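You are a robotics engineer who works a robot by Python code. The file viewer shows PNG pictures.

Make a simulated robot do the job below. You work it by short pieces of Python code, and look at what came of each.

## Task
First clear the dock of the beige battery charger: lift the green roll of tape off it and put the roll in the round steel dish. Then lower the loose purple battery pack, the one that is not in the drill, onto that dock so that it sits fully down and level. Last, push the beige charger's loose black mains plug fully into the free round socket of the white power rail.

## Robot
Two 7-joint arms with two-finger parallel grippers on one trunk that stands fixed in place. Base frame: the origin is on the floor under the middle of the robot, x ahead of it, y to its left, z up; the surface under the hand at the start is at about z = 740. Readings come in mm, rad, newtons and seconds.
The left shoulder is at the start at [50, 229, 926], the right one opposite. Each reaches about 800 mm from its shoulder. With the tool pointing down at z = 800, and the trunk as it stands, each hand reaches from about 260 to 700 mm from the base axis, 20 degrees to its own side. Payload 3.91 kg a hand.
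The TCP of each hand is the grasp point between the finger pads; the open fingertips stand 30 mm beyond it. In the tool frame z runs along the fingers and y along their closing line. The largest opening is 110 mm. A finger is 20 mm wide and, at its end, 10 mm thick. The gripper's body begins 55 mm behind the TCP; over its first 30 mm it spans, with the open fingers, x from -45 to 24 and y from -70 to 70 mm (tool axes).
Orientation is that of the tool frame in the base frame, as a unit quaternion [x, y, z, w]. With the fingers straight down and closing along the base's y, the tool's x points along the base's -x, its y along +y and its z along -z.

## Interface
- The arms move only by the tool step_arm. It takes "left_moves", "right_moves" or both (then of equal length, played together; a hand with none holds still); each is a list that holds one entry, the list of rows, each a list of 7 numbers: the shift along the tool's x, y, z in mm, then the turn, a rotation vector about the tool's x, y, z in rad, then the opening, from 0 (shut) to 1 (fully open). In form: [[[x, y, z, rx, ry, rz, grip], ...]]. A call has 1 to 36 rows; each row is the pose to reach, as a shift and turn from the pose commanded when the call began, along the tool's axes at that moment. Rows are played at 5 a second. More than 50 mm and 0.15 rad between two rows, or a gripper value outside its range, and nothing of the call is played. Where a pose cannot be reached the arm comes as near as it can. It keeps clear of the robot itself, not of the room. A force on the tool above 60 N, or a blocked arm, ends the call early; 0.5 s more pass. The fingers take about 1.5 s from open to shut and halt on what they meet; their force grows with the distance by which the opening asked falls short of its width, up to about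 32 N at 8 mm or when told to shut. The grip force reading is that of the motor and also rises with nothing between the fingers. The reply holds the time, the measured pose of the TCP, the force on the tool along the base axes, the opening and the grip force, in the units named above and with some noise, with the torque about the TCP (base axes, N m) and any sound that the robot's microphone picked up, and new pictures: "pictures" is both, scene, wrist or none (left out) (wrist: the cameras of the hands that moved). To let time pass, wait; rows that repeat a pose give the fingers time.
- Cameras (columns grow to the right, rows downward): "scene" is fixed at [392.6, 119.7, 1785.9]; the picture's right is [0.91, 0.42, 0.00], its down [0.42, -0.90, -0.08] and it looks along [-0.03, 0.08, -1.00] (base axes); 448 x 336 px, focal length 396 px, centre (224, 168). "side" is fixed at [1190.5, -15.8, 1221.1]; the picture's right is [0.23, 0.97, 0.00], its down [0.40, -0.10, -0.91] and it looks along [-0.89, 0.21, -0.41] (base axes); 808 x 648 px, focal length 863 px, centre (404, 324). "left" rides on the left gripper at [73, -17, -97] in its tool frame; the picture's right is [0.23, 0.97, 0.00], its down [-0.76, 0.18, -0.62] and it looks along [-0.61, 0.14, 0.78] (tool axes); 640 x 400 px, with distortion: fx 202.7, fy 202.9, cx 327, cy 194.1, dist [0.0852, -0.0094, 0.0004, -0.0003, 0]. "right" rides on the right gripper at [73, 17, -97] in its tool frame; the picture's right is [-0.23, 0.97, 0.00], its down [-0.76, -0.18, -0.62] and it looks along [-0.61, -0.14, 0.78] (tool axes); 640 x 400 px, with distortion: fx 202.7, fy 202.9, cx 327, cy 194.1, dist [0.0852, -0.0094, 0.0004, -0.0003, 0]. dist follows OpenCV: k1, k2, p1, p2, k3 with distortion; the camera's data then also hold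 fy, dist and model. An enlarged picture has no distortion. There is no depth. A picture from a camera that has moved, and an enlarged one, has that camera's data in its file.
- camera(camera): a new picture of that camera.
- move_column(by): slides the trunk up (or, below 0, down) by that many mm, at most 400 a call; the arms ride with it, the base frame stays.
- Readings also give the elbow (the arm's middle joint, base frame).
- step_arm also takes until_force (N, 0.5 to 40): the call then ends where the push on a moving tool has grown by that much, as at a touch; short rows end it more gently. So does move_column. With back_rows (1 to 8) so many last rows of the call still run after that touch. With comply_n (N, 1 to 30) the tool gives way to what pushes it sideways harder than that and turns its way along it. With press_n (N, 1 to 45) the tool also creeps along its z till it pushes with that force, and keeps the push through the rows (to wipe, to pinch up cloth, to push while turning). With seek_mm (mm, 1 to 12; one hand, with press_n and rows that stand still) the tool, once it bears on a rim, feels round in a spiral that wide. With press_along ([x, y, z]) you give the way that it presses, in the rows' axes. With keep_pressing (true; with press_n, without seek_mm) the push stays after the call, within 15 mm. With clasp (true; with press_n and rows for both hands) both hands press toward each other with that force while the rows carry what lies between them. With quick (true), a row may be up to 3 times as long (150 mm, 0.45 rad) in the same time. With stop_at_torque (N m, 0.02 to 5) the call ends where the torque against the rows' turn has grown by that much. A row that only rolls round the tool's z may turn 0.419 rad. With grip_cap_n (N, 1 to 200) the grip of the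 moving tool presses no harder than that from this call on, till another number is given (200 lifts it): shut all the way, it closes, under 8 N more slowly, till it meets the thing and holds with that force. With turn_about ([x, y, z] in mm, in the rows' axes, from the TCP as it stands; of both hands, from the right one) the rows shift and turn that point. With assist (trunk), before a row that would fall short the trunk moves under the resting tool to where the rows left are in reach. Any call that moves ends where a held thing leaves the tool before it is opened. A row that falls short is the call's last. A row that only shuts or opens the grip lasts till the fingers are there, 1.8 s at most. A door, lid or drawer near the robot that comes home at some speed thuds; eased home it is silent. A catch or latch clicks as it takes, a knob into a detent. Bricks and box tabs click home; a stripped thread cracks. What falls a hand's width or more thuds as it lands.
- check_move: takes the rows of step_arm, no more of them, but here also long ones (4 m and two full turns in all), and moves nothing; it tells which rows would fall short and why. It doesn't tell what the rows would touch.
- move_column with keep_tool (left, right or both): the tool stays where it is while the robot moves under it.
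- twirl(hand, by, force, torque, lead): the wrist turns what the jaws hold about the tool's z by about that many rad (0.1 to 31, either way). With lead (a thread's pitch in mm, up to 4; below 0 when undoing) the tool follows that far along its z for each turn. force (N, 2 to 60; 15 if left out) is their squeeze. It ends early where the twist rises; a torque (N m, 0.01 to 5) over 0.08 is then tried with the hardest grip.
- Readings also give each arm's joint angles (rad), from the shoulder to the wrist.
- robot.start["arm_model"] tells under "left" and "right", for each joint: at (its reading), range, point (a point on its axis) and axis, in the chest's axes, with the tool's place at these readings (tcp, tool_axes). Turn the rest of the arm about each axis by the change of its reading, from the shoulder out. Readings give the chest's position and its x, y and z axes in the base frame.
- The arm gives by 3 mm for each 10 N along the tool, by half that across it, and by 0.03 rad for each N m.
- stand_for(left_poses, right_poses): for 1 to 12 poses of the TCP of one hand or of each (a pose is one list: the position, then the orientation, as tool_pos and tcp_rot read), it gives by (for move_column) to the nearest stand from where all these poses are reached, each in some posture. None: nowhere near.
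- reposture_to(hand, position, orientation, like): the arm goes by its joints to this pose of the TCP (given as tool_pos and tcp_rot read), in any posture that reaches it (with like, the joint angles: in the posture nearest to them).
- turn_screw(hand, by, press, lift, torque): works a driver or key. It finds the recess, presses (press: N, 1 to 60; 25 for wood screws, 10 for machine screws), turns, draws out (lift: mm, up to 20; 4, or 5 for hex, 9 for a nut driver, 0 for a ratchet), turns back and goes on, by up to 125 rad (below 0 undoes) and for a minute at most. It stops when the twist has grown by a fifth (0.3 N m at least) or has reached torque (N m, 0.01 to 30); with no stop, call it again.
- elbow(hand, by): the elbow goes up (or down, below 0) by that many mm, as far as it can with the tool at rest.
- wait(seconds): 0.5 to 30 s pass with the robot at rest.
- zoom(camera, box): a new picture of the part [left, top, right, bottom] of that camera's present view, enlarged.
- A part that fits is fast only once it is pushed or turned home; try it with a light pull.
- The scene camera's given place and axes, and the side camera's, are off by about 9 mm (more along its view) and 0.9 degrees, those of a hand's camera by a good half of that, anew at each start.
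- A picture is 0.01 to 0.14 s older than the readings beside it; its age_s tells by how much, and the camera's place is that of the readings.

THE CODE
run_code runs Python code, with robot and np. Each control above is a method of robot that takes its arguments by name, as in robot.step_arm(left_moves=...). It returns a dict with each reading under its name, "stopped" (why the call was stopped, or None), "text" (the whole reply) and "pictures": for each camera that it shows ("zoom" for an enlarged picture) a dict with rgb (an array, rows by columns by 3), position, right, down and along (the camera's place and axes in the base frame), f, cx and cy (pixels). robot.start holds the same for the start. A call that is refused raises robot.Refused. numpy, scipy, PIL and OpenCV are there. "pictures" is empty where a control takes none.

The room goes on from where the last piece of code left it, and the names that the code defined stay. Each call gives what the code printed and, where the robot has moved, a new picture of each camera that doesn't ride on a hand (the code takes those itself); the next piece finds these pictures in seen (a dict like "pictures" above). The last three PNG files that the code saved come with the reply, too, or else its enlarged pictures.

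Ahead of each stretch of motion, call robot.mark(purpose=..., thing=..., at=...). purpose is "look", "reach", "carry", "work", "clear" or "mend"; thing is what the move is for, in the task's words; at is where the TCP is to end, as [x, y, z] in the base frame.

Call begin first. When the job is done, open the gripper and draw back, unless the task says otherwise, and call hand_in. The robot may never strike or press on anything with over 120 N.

Request:
begin()

```text
The code runs in /workdir/runs/start0.
time: 0.0
left_tool_pos: [303.1, 334.2, 1032.4]
left_tcp_rot: [0.0, 1.0, -0.001, 0.0]
left_wrist_force: [0.8, -0.2, 0.8]
left_moment: [0.04, -0.01, -0.03]
left_finger_gap: 109.9
left_gripper_force: 0.1
left_joint angles: [2.96, 1.073, -2.243, 1.829, 2.293, -2.011, 0.705]
left_elbow: [92.2, 493.3, 1082.5]
right_tool_pos: [415.7, 19.8, 1076.3]
right_tcp_rot: [0.0, 1.0, 0.0, 0.001]
right_wrist_force: [-0.4, 0.3, 0.4]
right_moment: [0.0, -0.01, -0.01]
right_finger_gap: 109.9
right_gripper_force: 0.0
right_joint angles: [2.278, 0.01, -1.489, 0.967, -0.99, 2.011, -2.021]
right_elbow: [283.6, -211.0, 1129.6]
trunk travel left (down, up): [-146.0, 357.0]
chest position: [-0.2, 0.5, 925.1]
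chest axes: [[1.0, 0.0002, 0.0], [-0.0002, 1.0, 0.0], [0.0, 0.0, 1.0]]
at 0 s; pictures: scene, side
```

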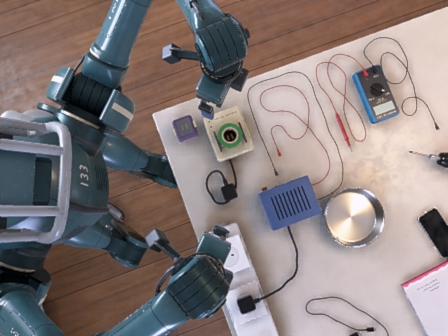

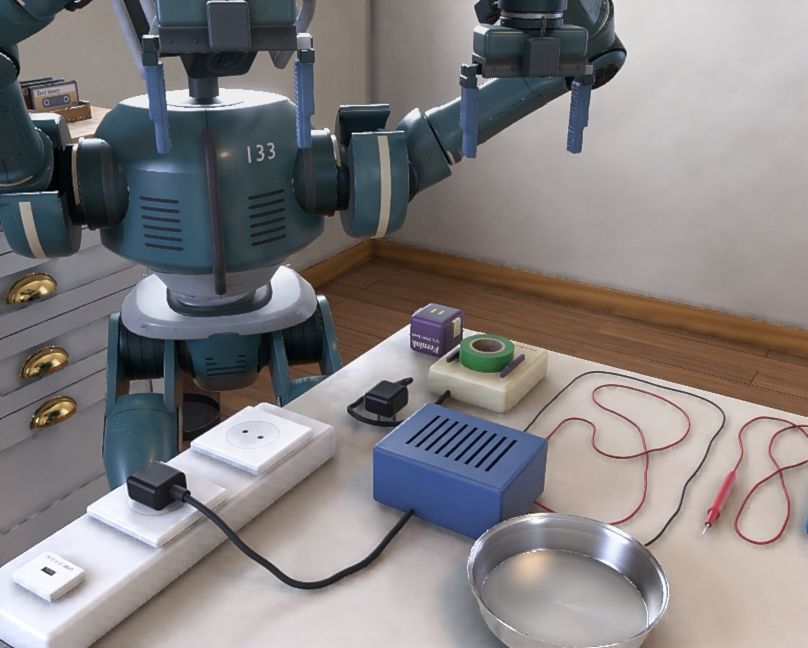

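```python
from PIL import Image
import cv2
print(robot.start.keys())
for k,v in robot.start['pictures'].items():
    print(k, {a:b for a,b in v.items() if a!='rgb'})
print(robot.start['arm_model'])
z1=robot.zoom(camera='scene', box=[160,90,270,220])
z2=robot.zoom(camera='side', box=[390,280,570,430])
z3=robot.zoom(camera='side', box=[330,355,450,445])
for z in (z1,z2,z3):
    p=z['pictures']['zoom']; print(p['rgb'].shape,{a:b for a,b in p.items() if a!='rgb'})
```

```text
dict_keys(['stopped', 'text', 'time', 'left_tool_pos', 'left_tcp_rot', 'left_wrist_force', 'left_moment', 'left_finger_gap', 'left_gripper_force', 'left_joint angles', 'left_elbow', 'right_tool_pos', 'right_tcp_rot', 'right_wrist_force', 'right_moment', 'right_finger_gap', 'right_gripper_force', 'right_joint angles', 'right_elbow', 'trunk travel left (down, up)', 'chest position', 'chest axes', 'pictures', 'arm_model'])
scene {'position': array([ 392.6,  119.7, 1785.9]), 'right': array([0.9076, 0.4199, 0.    ]), 'down': array([ 0.4184, -0.9045, -0.0829]), 'along': array([-0.0348,  0.0752, -0.9966]), 'f': 396.2, 'cx': 224.0, 'cy': 168.0, 'age_s': 0.05}
right {'position': array([ 343.2,   38.5, 1174.3]), 'right': array([2.269e-01, 9.740e-01, 6.000e-04]), 'down': array([ 0.7621, -0.1778,  0.6226]), 'along': array([ 0.6064, -0.1408, -0.7826]), 'f': 202.7, 'cx': 327.0, 'cy': 194.1, 'fy': 202.9, 'dist': array([ 0.0852, -0.0094,  0.0004, -0.0003,  0.    ]), 'model': 'radial', 'age_s': 0.026}
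left {'position': array([ 231.4,  314.9, 1130.2]), 'right': array([-0.2265,  0.974 ,  0.0012]), 'down': array([0.7618, 0.1763, 0.6235]), 'along': array([ 0.6071,  0.1422, -0.7818]), 'f': 202.7, 'cx': 327.0, 'cy': 194.1, 'fy': 202.9, 'dist': array([ 0.0852, -0.0094,  0.0004, -0.0003,  0.    ]), 'model': 'radial', 'age_s': 0.035}
side {'position': array([1190.5,  -15.8, 1221.1]), 'right': array([0.2319, 0.9727, 0.    ]), 'down': array([ 0.4014, -0.0957, -0.9109]), 'along': array([-0.8861,  0.2112, -0.4127]), 'f': 863.3, 'cx': 404.0, 'cy': 324.0, 'age_s': 0.055}
{'left': {'at': [2.96008, 1.07338, -2.24205, 1.82945, 2.29301, -2.0101, 0.70476], 'range': [[-1.15192, 2.96706], [-0.40143, 2.56563], [-2.56563, 2.56563], [0.03491, 2.51327], [-2.86234, 2.86234], [-2.00713, 2.00713], [-3.00197, 3.00197]], 'point': [[50.0, 164.6, 0.0], [50.0, 229.0, 0.0], [58.0, 310.7, 43.7], [91.4, 493.9, 156.8], [163.1, 452.8, 209.6], [303.7, 333.2, 296.5], [303.7, 333.2, 241.5]], 'axis': [[0.0, -1.0, 0.0], [-0.9836, 0.0, 0.1806], [-0.0862, -0.8788, -0.4694], [0.6715, 0.2968, -0.679], [-0.6894, 0.586, -0.4257], [-0.6476, -0.762, -0.0001], [-0.0004, 0.0003, 1.0]], 'slides': [False, False, False, False, False, False, False], 'tcp': [303.8, 333.2, 106.5], 'tool_axes': [[-1.0, -0.0003, -0.0004], [-0.0003, 1.0, -0.0003], [0.0004, -0.0003, -1.0]]}, 'right': {'at': [2.27835, 0.01047, -1.48946, 0.96744, -0.9903, 2.00992, -2.02161], 'range': [[-1.15192, 2.96706], [-0.40143, 2.56563], [-2.56563, 2.56563], [0.03491, 2.51327], [-2.86234, 2.86234], [-2.00713, 2.00713], [-3.00197, 3.00197]], 'point': [[50.0, -164.6, 0.0], [50.0, -229.0, 0.0], [120.7, -230.0, 60.4], [284.7, -212.3, 202.9], [335.5, -145.6, 253.6], [415.9, 20.7, 340.4], [415.9, 20.7, 285.4]], 'axis': [[0.0, -1.0, 0.0], [0.65, 0.0, -0.7599], [0.7599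, -0.0104, 0.65], [-0.6485, -0.0813, 0.7568], [0.3941, 0.8148, 0.4252], [-0.9002, 0.4354, 0.0], [0.0, 0.0001, -1.0]], 'slides': [False, False, False, False, False, False, False], 'tcp': [415.9, 20.7, 150.4], 'tool_axes': [[-1.0, -0.0004, 0.0], [-0.0004, 1.0, 0.0001], [0.0, 0.0001, -1.0]]}}
(336, 448, 3) {'position': array([ 392.6,  119.7, 1785.9]), 'right': array([0.9076, 0.4199, 0.    ]), 'down': array([ 0.4184, -0.9045, -0.0829]), 'along': array([-0.0348,  0.0752, -0.9966]), 'f': 1024.1, 'cx': 247.3, 'cy': 201.6, 'age_s': 0.05}
(648, 808, 3) {'position': array([1190.5,  -15.8, 1221.1]), 'right': array([0.2319, 0.9727, 0.    ]), 'down': array([ 0.4014, -0.0957, -0.9109]), 'along': array([-0.8861,  0.2112, -0.4127]), 'f': 3729.6, 'cx': 75.7, 'cy': 190.1, 'age_s': 0.055}
(648, 808, 3) {'position': array([1190.5,  -15.8, 1221.1]), 'right': array([0.2319, 0.9727, 0.    ]), 'down': array([ 0.4014, -0.0957, -0.9109]), 'along': array([-0.8861,  0.2112, -0.4127]), 'f': 5813.0, 'cx': 498.3, 'cy': -187.7, 'age_s': 0.055}
at 0 s; pictures: 002_zoom.png, 003_zoom.png, 004_zoom.png
```

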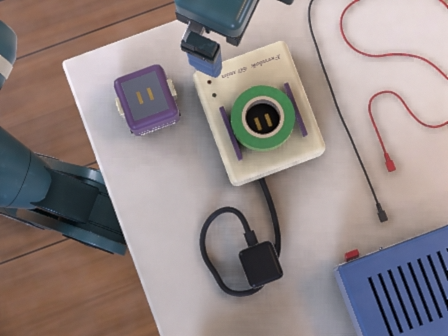

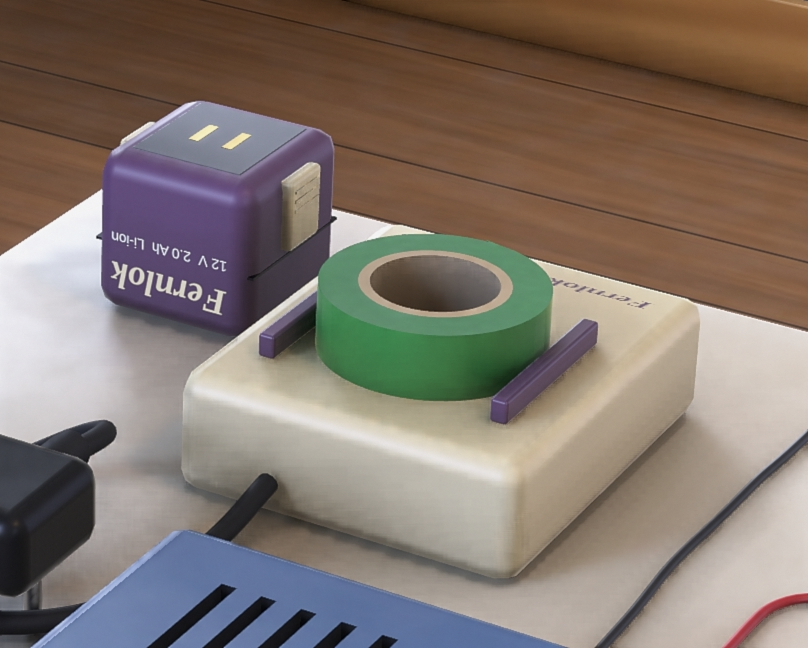

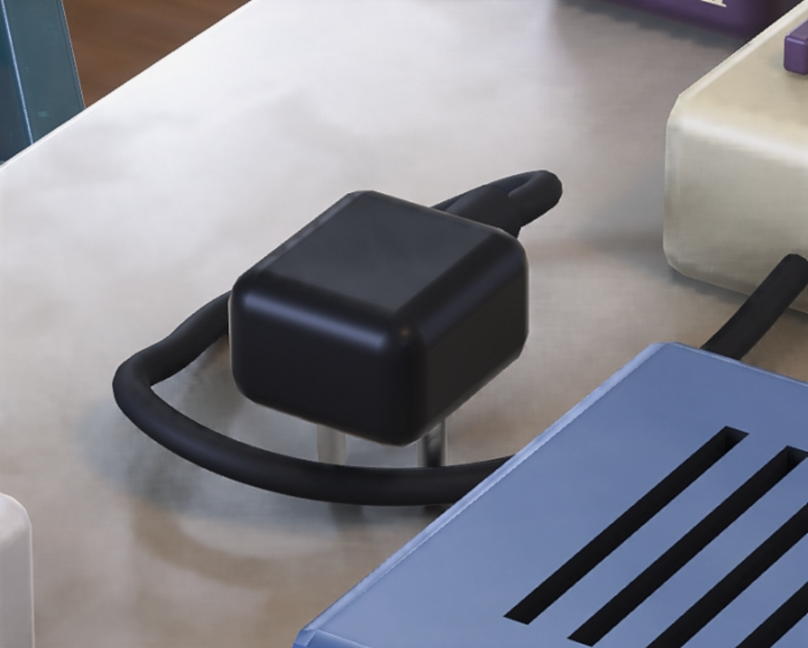

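```python
def save(p,name,scale=1):
    im=Image.fromarray(p['rgb'] if isinstance(p,dict) else p)
    if scale!=1: im=im.resize((int(im.width*scale),int(im.height*scale)),Image.LANCZOS)
    im.save(name)
L0=robot.camera(camera='left')['pictures']['left']
R0=robot.camera(camera='right')['pictures']['right']
save(L0,'l0.png',2); save(R0,'r0.png',2)
S0=robot.camera(camera='scene')['pictures']['scene']
save(S0,'s0.png',3)
```

```text
at 0 s; pictures: l0.png, r0.png, s0.png
```

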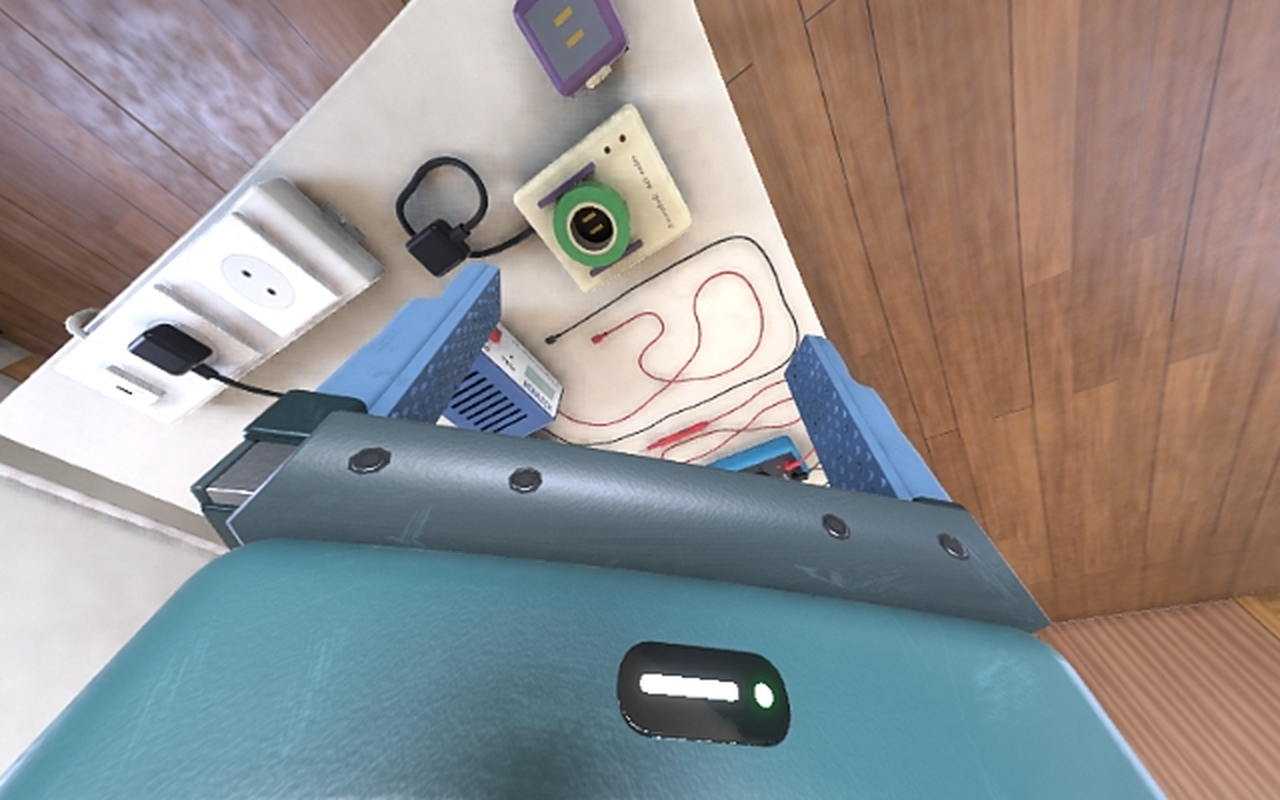

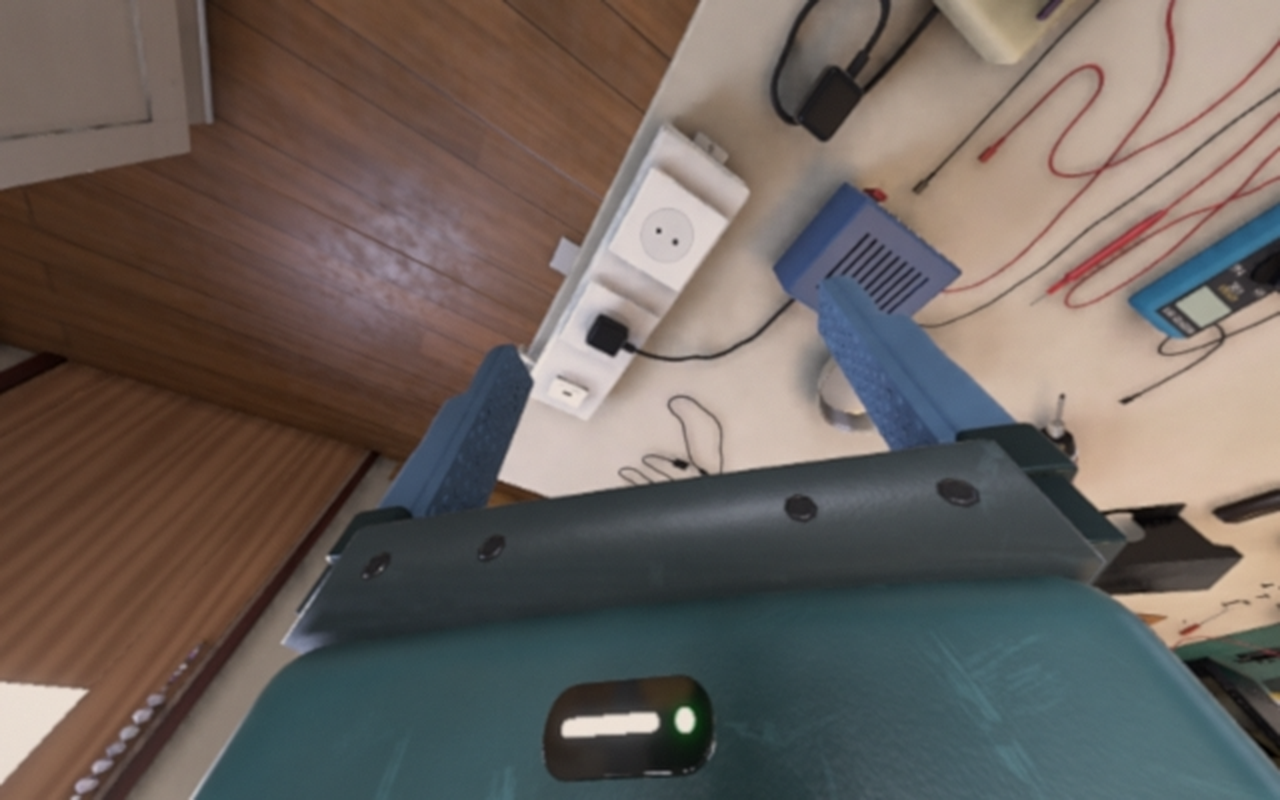

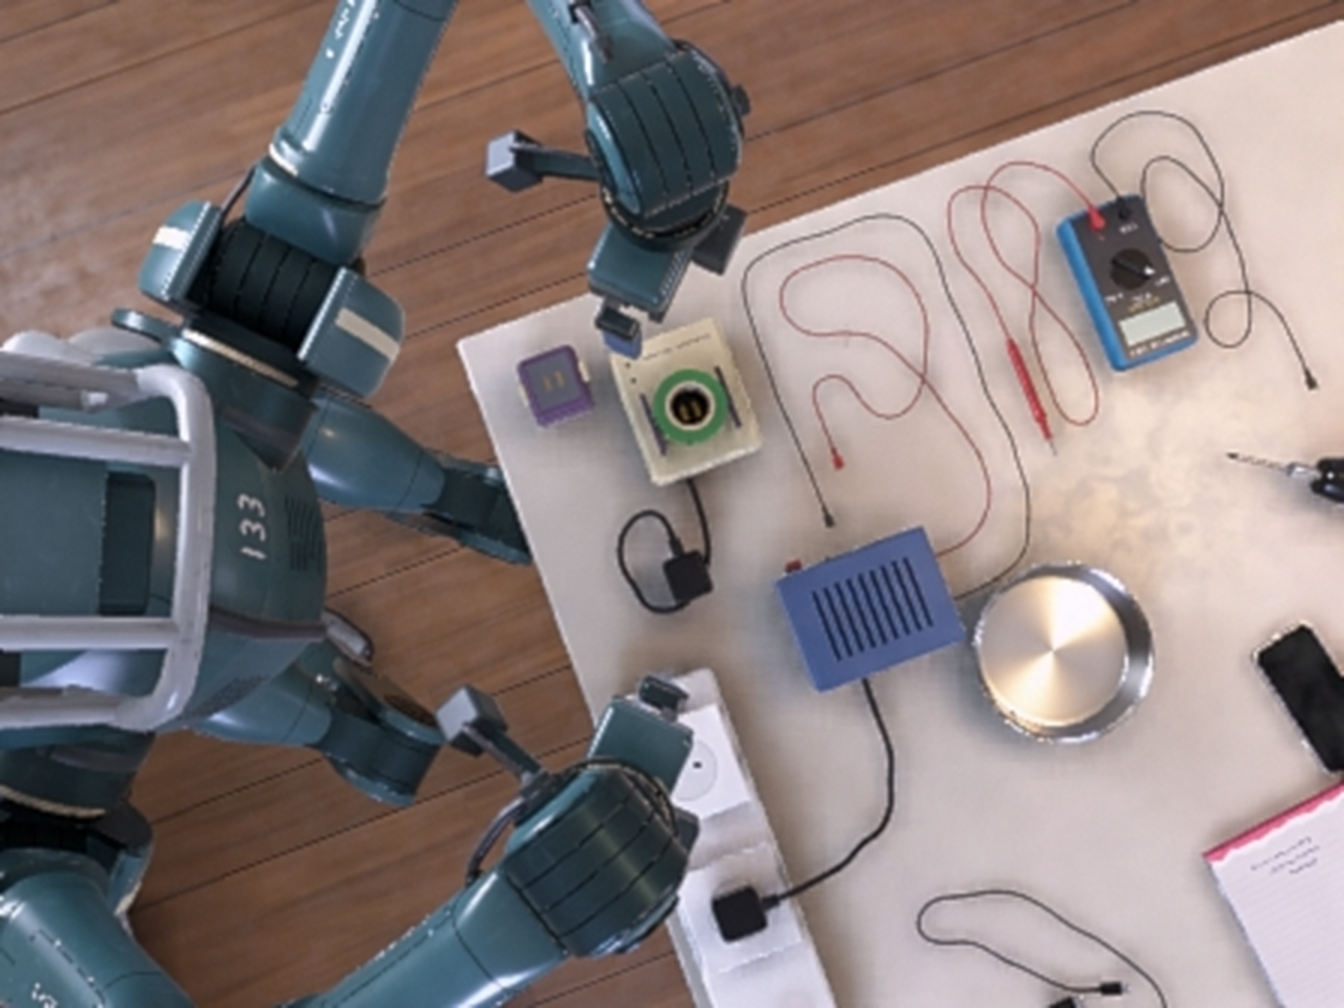

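```python
from scipy.spatial.transform import Rotation as Rot
def camR(p): 
    M=np.array([p['right'],p['down'],p['along']]).T
    u,s,vt=np.linalg.svd(M); return u@vt
def ray(p,u,v):
    if 'dist' in p and p['dist'] is not None and np.any(p['dist']):
        K=np.array([[p['f'],0,p['cx']],[0,p.get('fy',p['f']),p['cy']],[0,0,1]])
        x,y=cv2.undistortPointsIter(np.array([[[u,v]]],float),K,np.array(p['dist']),None,None,(3,100,1e-9))[0,0]
    else:
        x=(u-p['cx'])/p['f']; y=(v-p['cy'])/p.get('fy',p['f'])
    d=camR(p)@np.array([x,y,1.]); return np.array(p['position'],float), d/np.linalg.norm(d)
def onz(p,u,v,z):
    o,d=ray(p,u,v); return o+d*(z-o[2])/d[2]
def proj(p,P):
    P=np.atleast_2d(P).astype(float)
    c=(P-p['position'])@camR(p)
    K=np.array([[p['f'],0,p['cx']],[0,p.get('fy',p['f']),p['cy']],[0,0,1]])
    dist=np.array(p['dist']) if 'dist' in p and p['dist'] is not None else np.zeros(5)
    return cv2.projectPoints(c,np.zeros(3),np.zeros(3),K,dist)[0][:,0,:]
def tri(obs):
    A=np.zeros((3,3));b=np.zeros(3);rs=[]
    for p,u,v in obs:
        o,d=ray(p,u,v);M=np.eye(3)-np.outer(d,d);A+=M;b+=M@o;rs.append((o,M))
    X=np.linalg.solve(A,b); return X,[round(float(np.linalg.norm(M@(X-o))),1) for o,M in rs]
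def zoom(cam,box): return robot.zoom(camera=cam,box=[int(b) for b in box])['pictures']['zoom']
np.set_printoptions(precision=2,suppress=True)
Z={}
Z['sc_pack']=zoom('scene',[165,100,261,172]); save(Z['sc_pack'],'a.png',2)
Z['l_pack']=zoom('left',[235,0,355,150]); save(Z['l_pack'],'b.png',2)
Z['sd_pack']=zoom('side',[400,290,560,418]); save(Z['sd_pack'],'c.png',1.5)
for k in Z: print(k,Z[k]['rgb'].shape,{a:b for a,b in Z[k].items() if a!='rgb'})
```

```text
sc_pack (336, 448, 3) {'position': array([ 392.6,  119.7, 1785.9]), 'right': array([0.91, 0.42, 0.  ]), 'down': array([ 0.42, -0.9 , -0.08]), 'along': array([-0.03,  0.08, -1.  ]), 'f': 1849.1, 'cx': 275.3, 'cy': 317.3, 'age_s': 0.05}
l_pack (397, 640, 3) {'position': array([ 231.4,  314.9, 1130.2]), 'right': array([-0.23,  0.97,  0.  ]), 'down': array([0.76, 0.18, 0.62]), 'along': array([ 0.61,  0.14, -0.78]), 'f': 577.4, 'cx': 408.6, 'cy': 519.7, 'age_s': 0.035}
sd_pack (648, 808, 3) {'position': array([1190.5,  -15.8, 1221.1]), 'right': array([0.23, 0.97, 0.  ]), 'down': array([ 0.4 , -0.1 , -0.91]), 'along': array([-0.89,  0.21, -0.41]), 'f': 4359.8, 'cx': 20.2, 'cy': 172.5, 'age_s': 0.055}
at 0 s; pictures: a.png, b.png, c.png
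```

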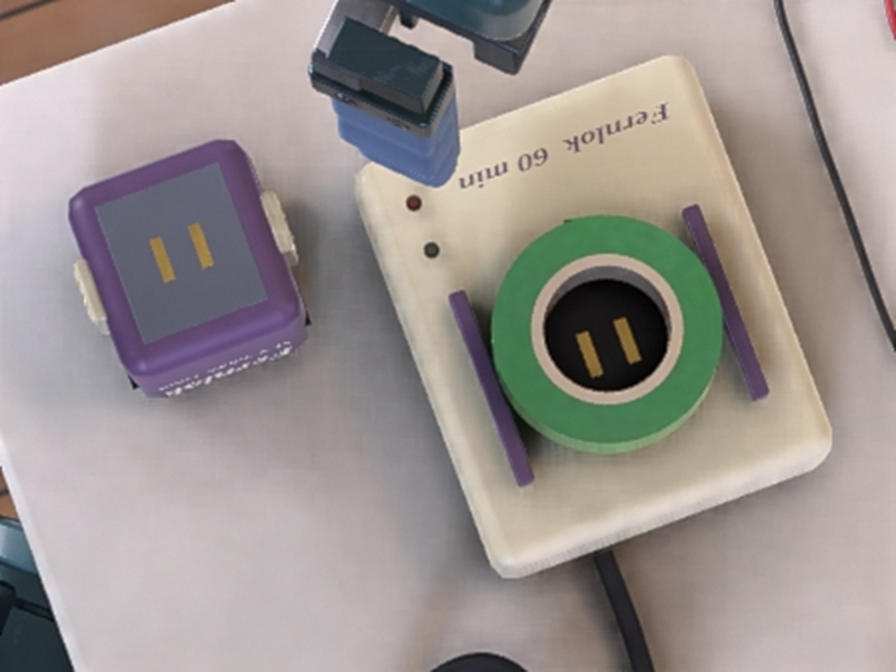

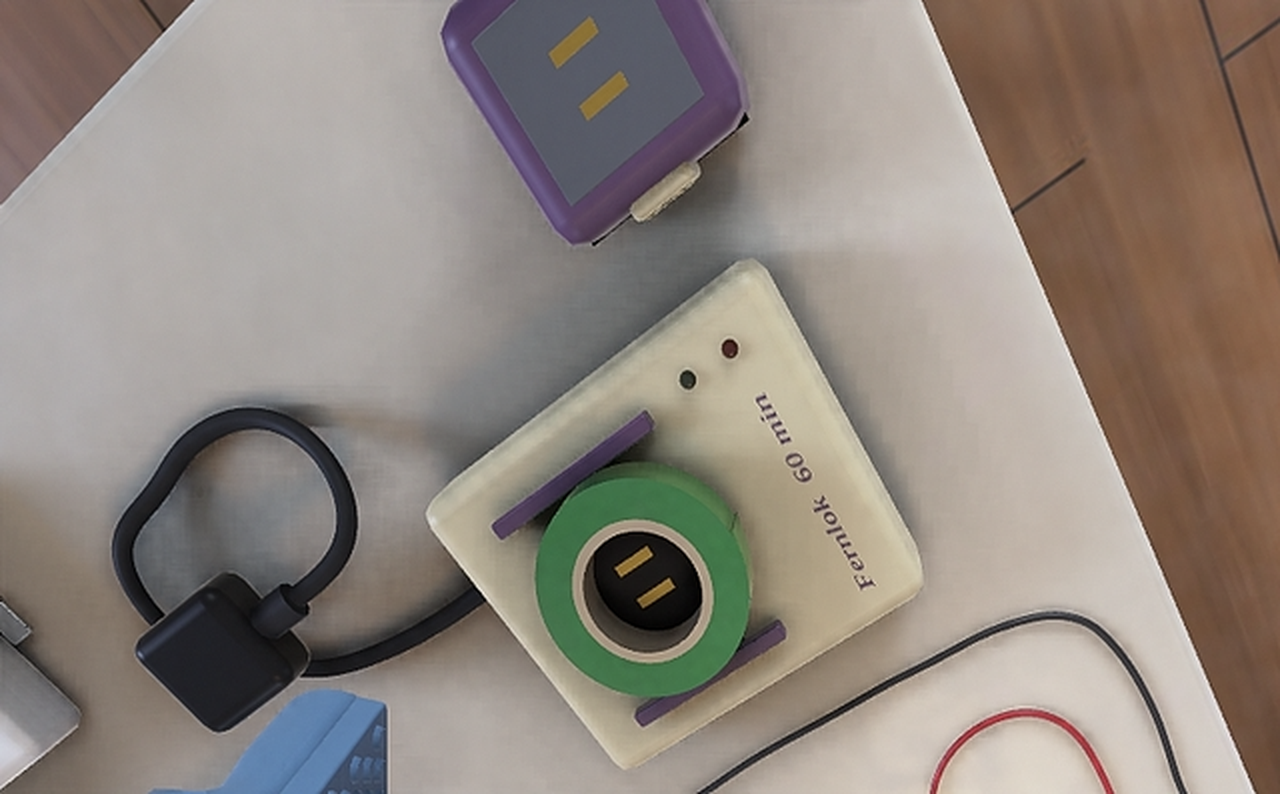

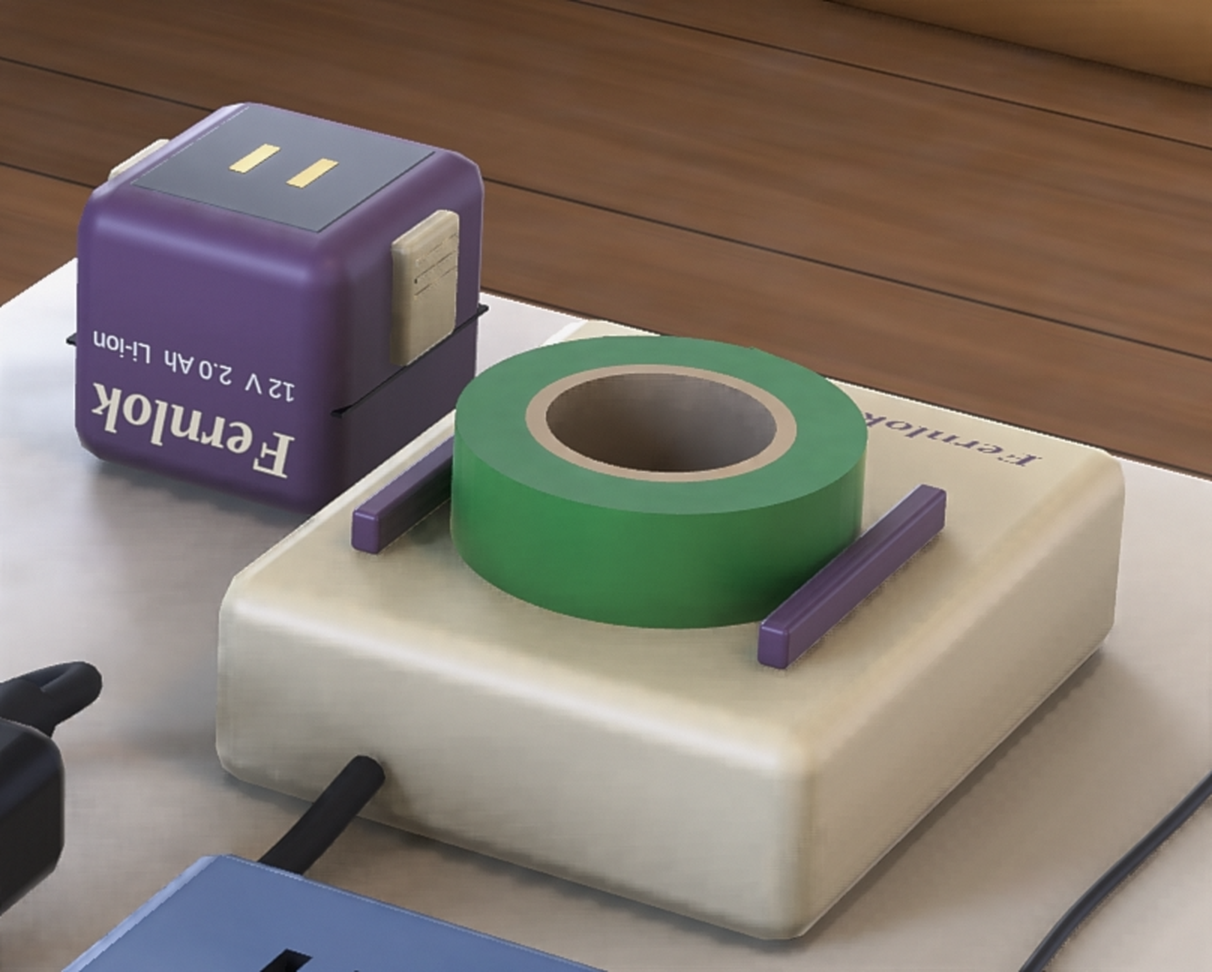

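```python
Z['sd_sock']=zoom('side',[170,370,430,500]); save(Z['sd_sock'],'a.png',1.5)
Z['l_sock']=zoom('left',[80,65,260,180]); save(Z['l_sock'],'b.png',2)
Z['r_sock']=zoom('right',[280,0,520,150]); save(Z['r_sock'],'c.png',2)
for k in Z: print(k,Z[k]['rgb'].shape,{a:b for a,b in Z[k].items() if a in('f','cx','cy')})
```

```text
sc_pack (336, 448, 3) {'f': 1849.1, 'cx': 275.3, 'cy': 317.3}
l_pack (397, 640, 3) {'f': 577.4, 'cx': 408.6, 'cy': 519.7}
sd_pack (648, 808, 3) {'f': 4359.8, 'cx': 20.2, 'cy': 172.5}
sd_sock (648, 808, 3) {'f': 2682.9, 'cx': 727.2, 'cy': -21.0}
l_sock (397, 640, 3) {'f': 722.7, 'cx': 837.7, 'cy': 443.0}
r_sock (397, 640, 3) {'f': 569.1, 'cx': 130.7, 'cy': 512.1}
at 0 s; pictures: a.png, b.png, c.png
```

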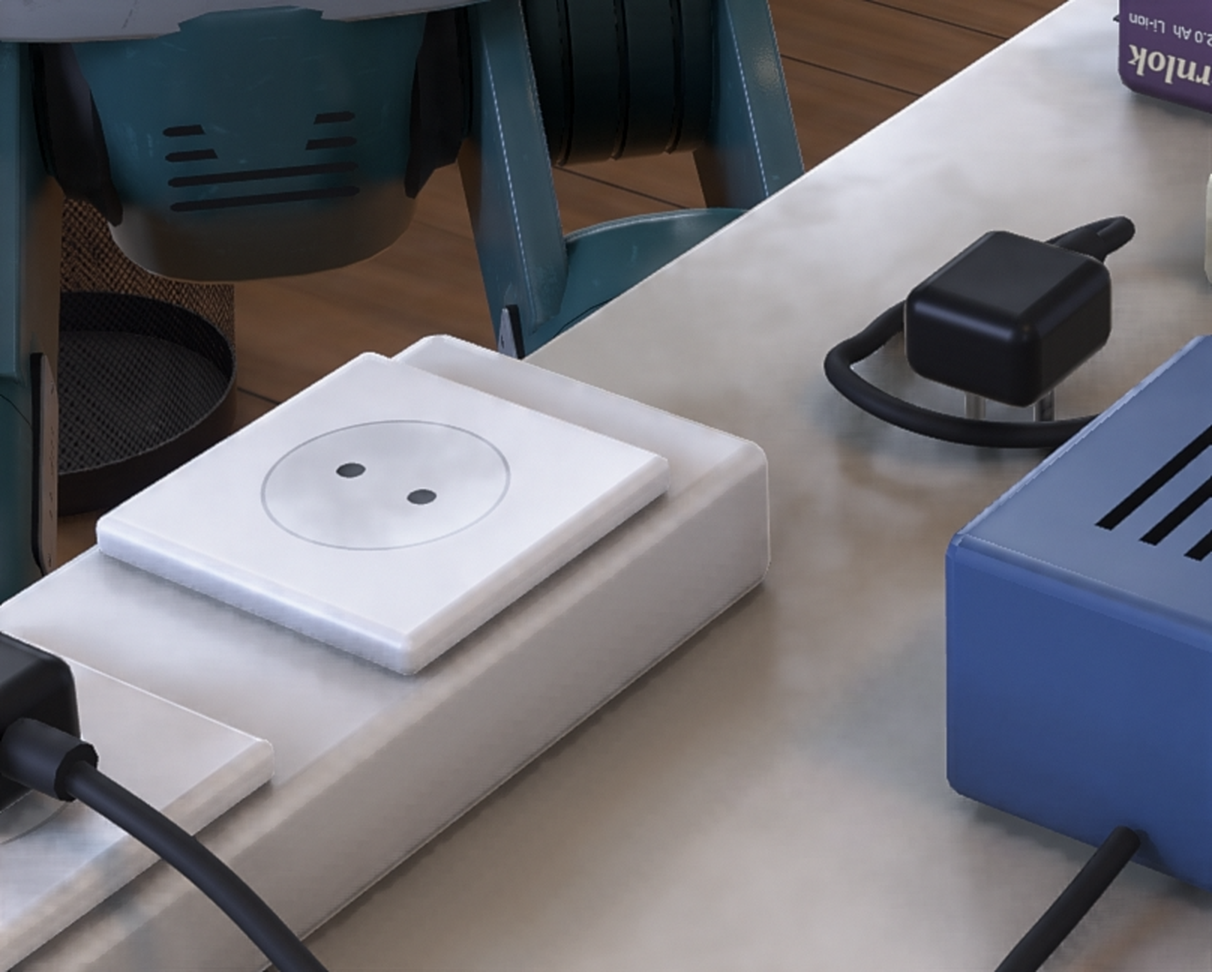

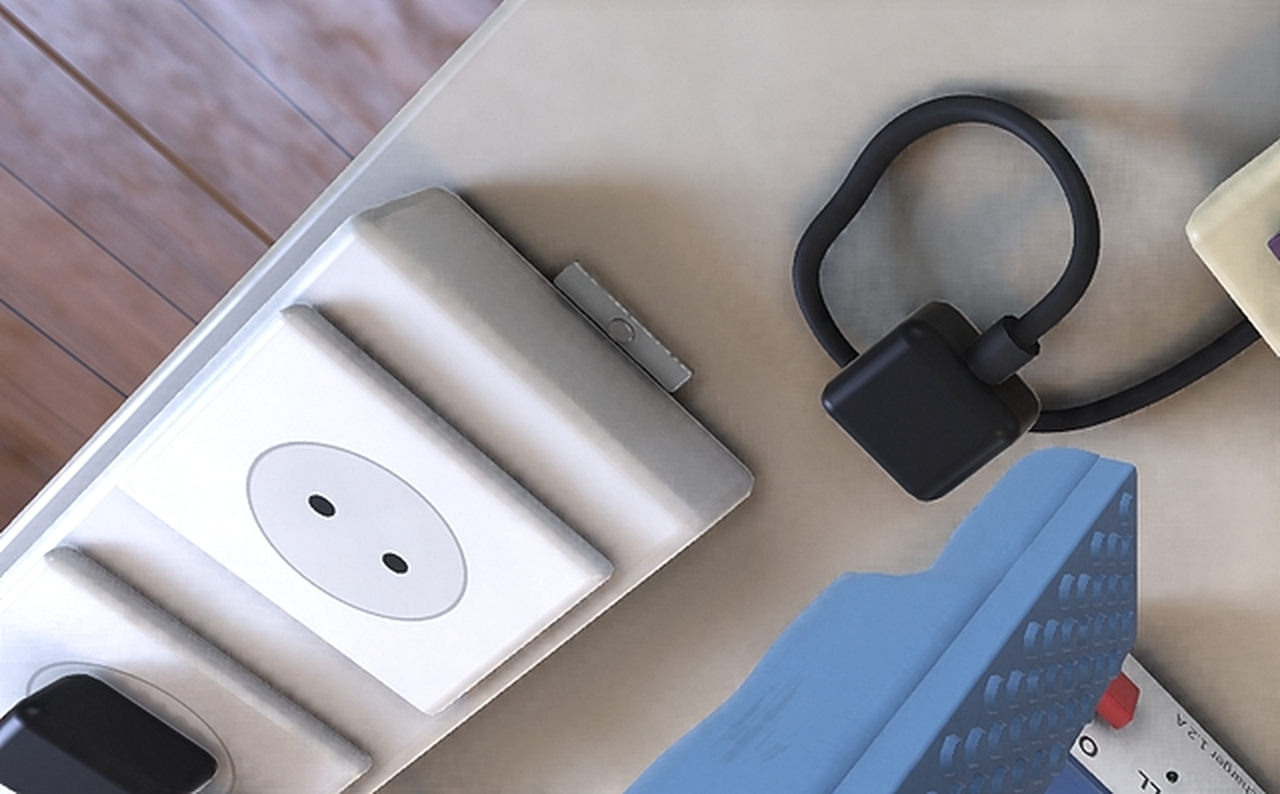

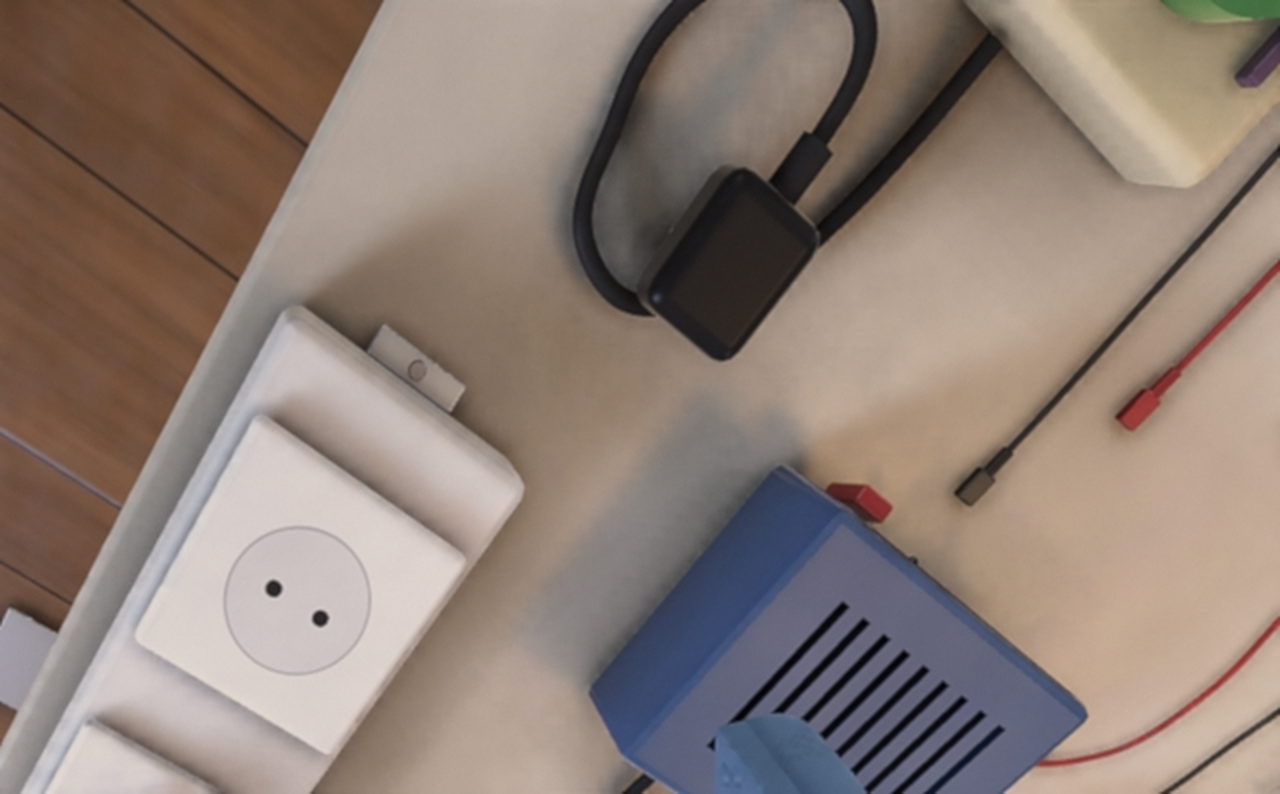

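```python
Z['sc_plug']=zoom('scene',[180,160,340,280]); save(Z['sc_plug'],'a.png',3)
Z['sc_dish']=zoom('scene',[300,160,448,271]); save(Z['sc_dish'],'b.png',2)
Z['sd_dish']=zoom('side',[360,380,700,648]); save(Z['sd_dish'],'c.png',1.5)
for k in Z: print(k,Z[k]['rgb'].shape,{a:b for a,b in Z[k].items() if a in('f','cx','cy')})
```

```text
sc_pack (336, 448, 3) {'f': 1849.1, 'cx': 275.3, 'cy': 317.3}
l_pack (397, 640, 3) {'f': 577.4, 'cx': 408.6, 'cy': 519.7}
sd_pack (648, 808, 3) {'f': 4359.8, 'cx': 20.2, 'cy': 172.5}
sd_sock (648, 808, 3) {'f': 2682.9, 'cx': 727.2, 'cy': -21.0}
l_sock (397, 640, 3) {'f': 722.7, 'cx': 837.7, 'cy': 443.0}
r_sock (397, 640, 3) {'f': 569.1, 'cx': 130.7, 'cy': 512.1}
sc_plug (336, 448, 3) {'f': 1109.4, 'cx': 123.2, 'cy': 22.4}
sc_dish (336, 448, 3) {'f': 1199.4, 'cx': -230.1, 'cy': 24.2}
sd_dish (648, 808, 3) {'f': 2051.7, 'cx': 104.6, 'cy': -122.0}
at 0 s; pictures: a.png, b.png, c.png
```

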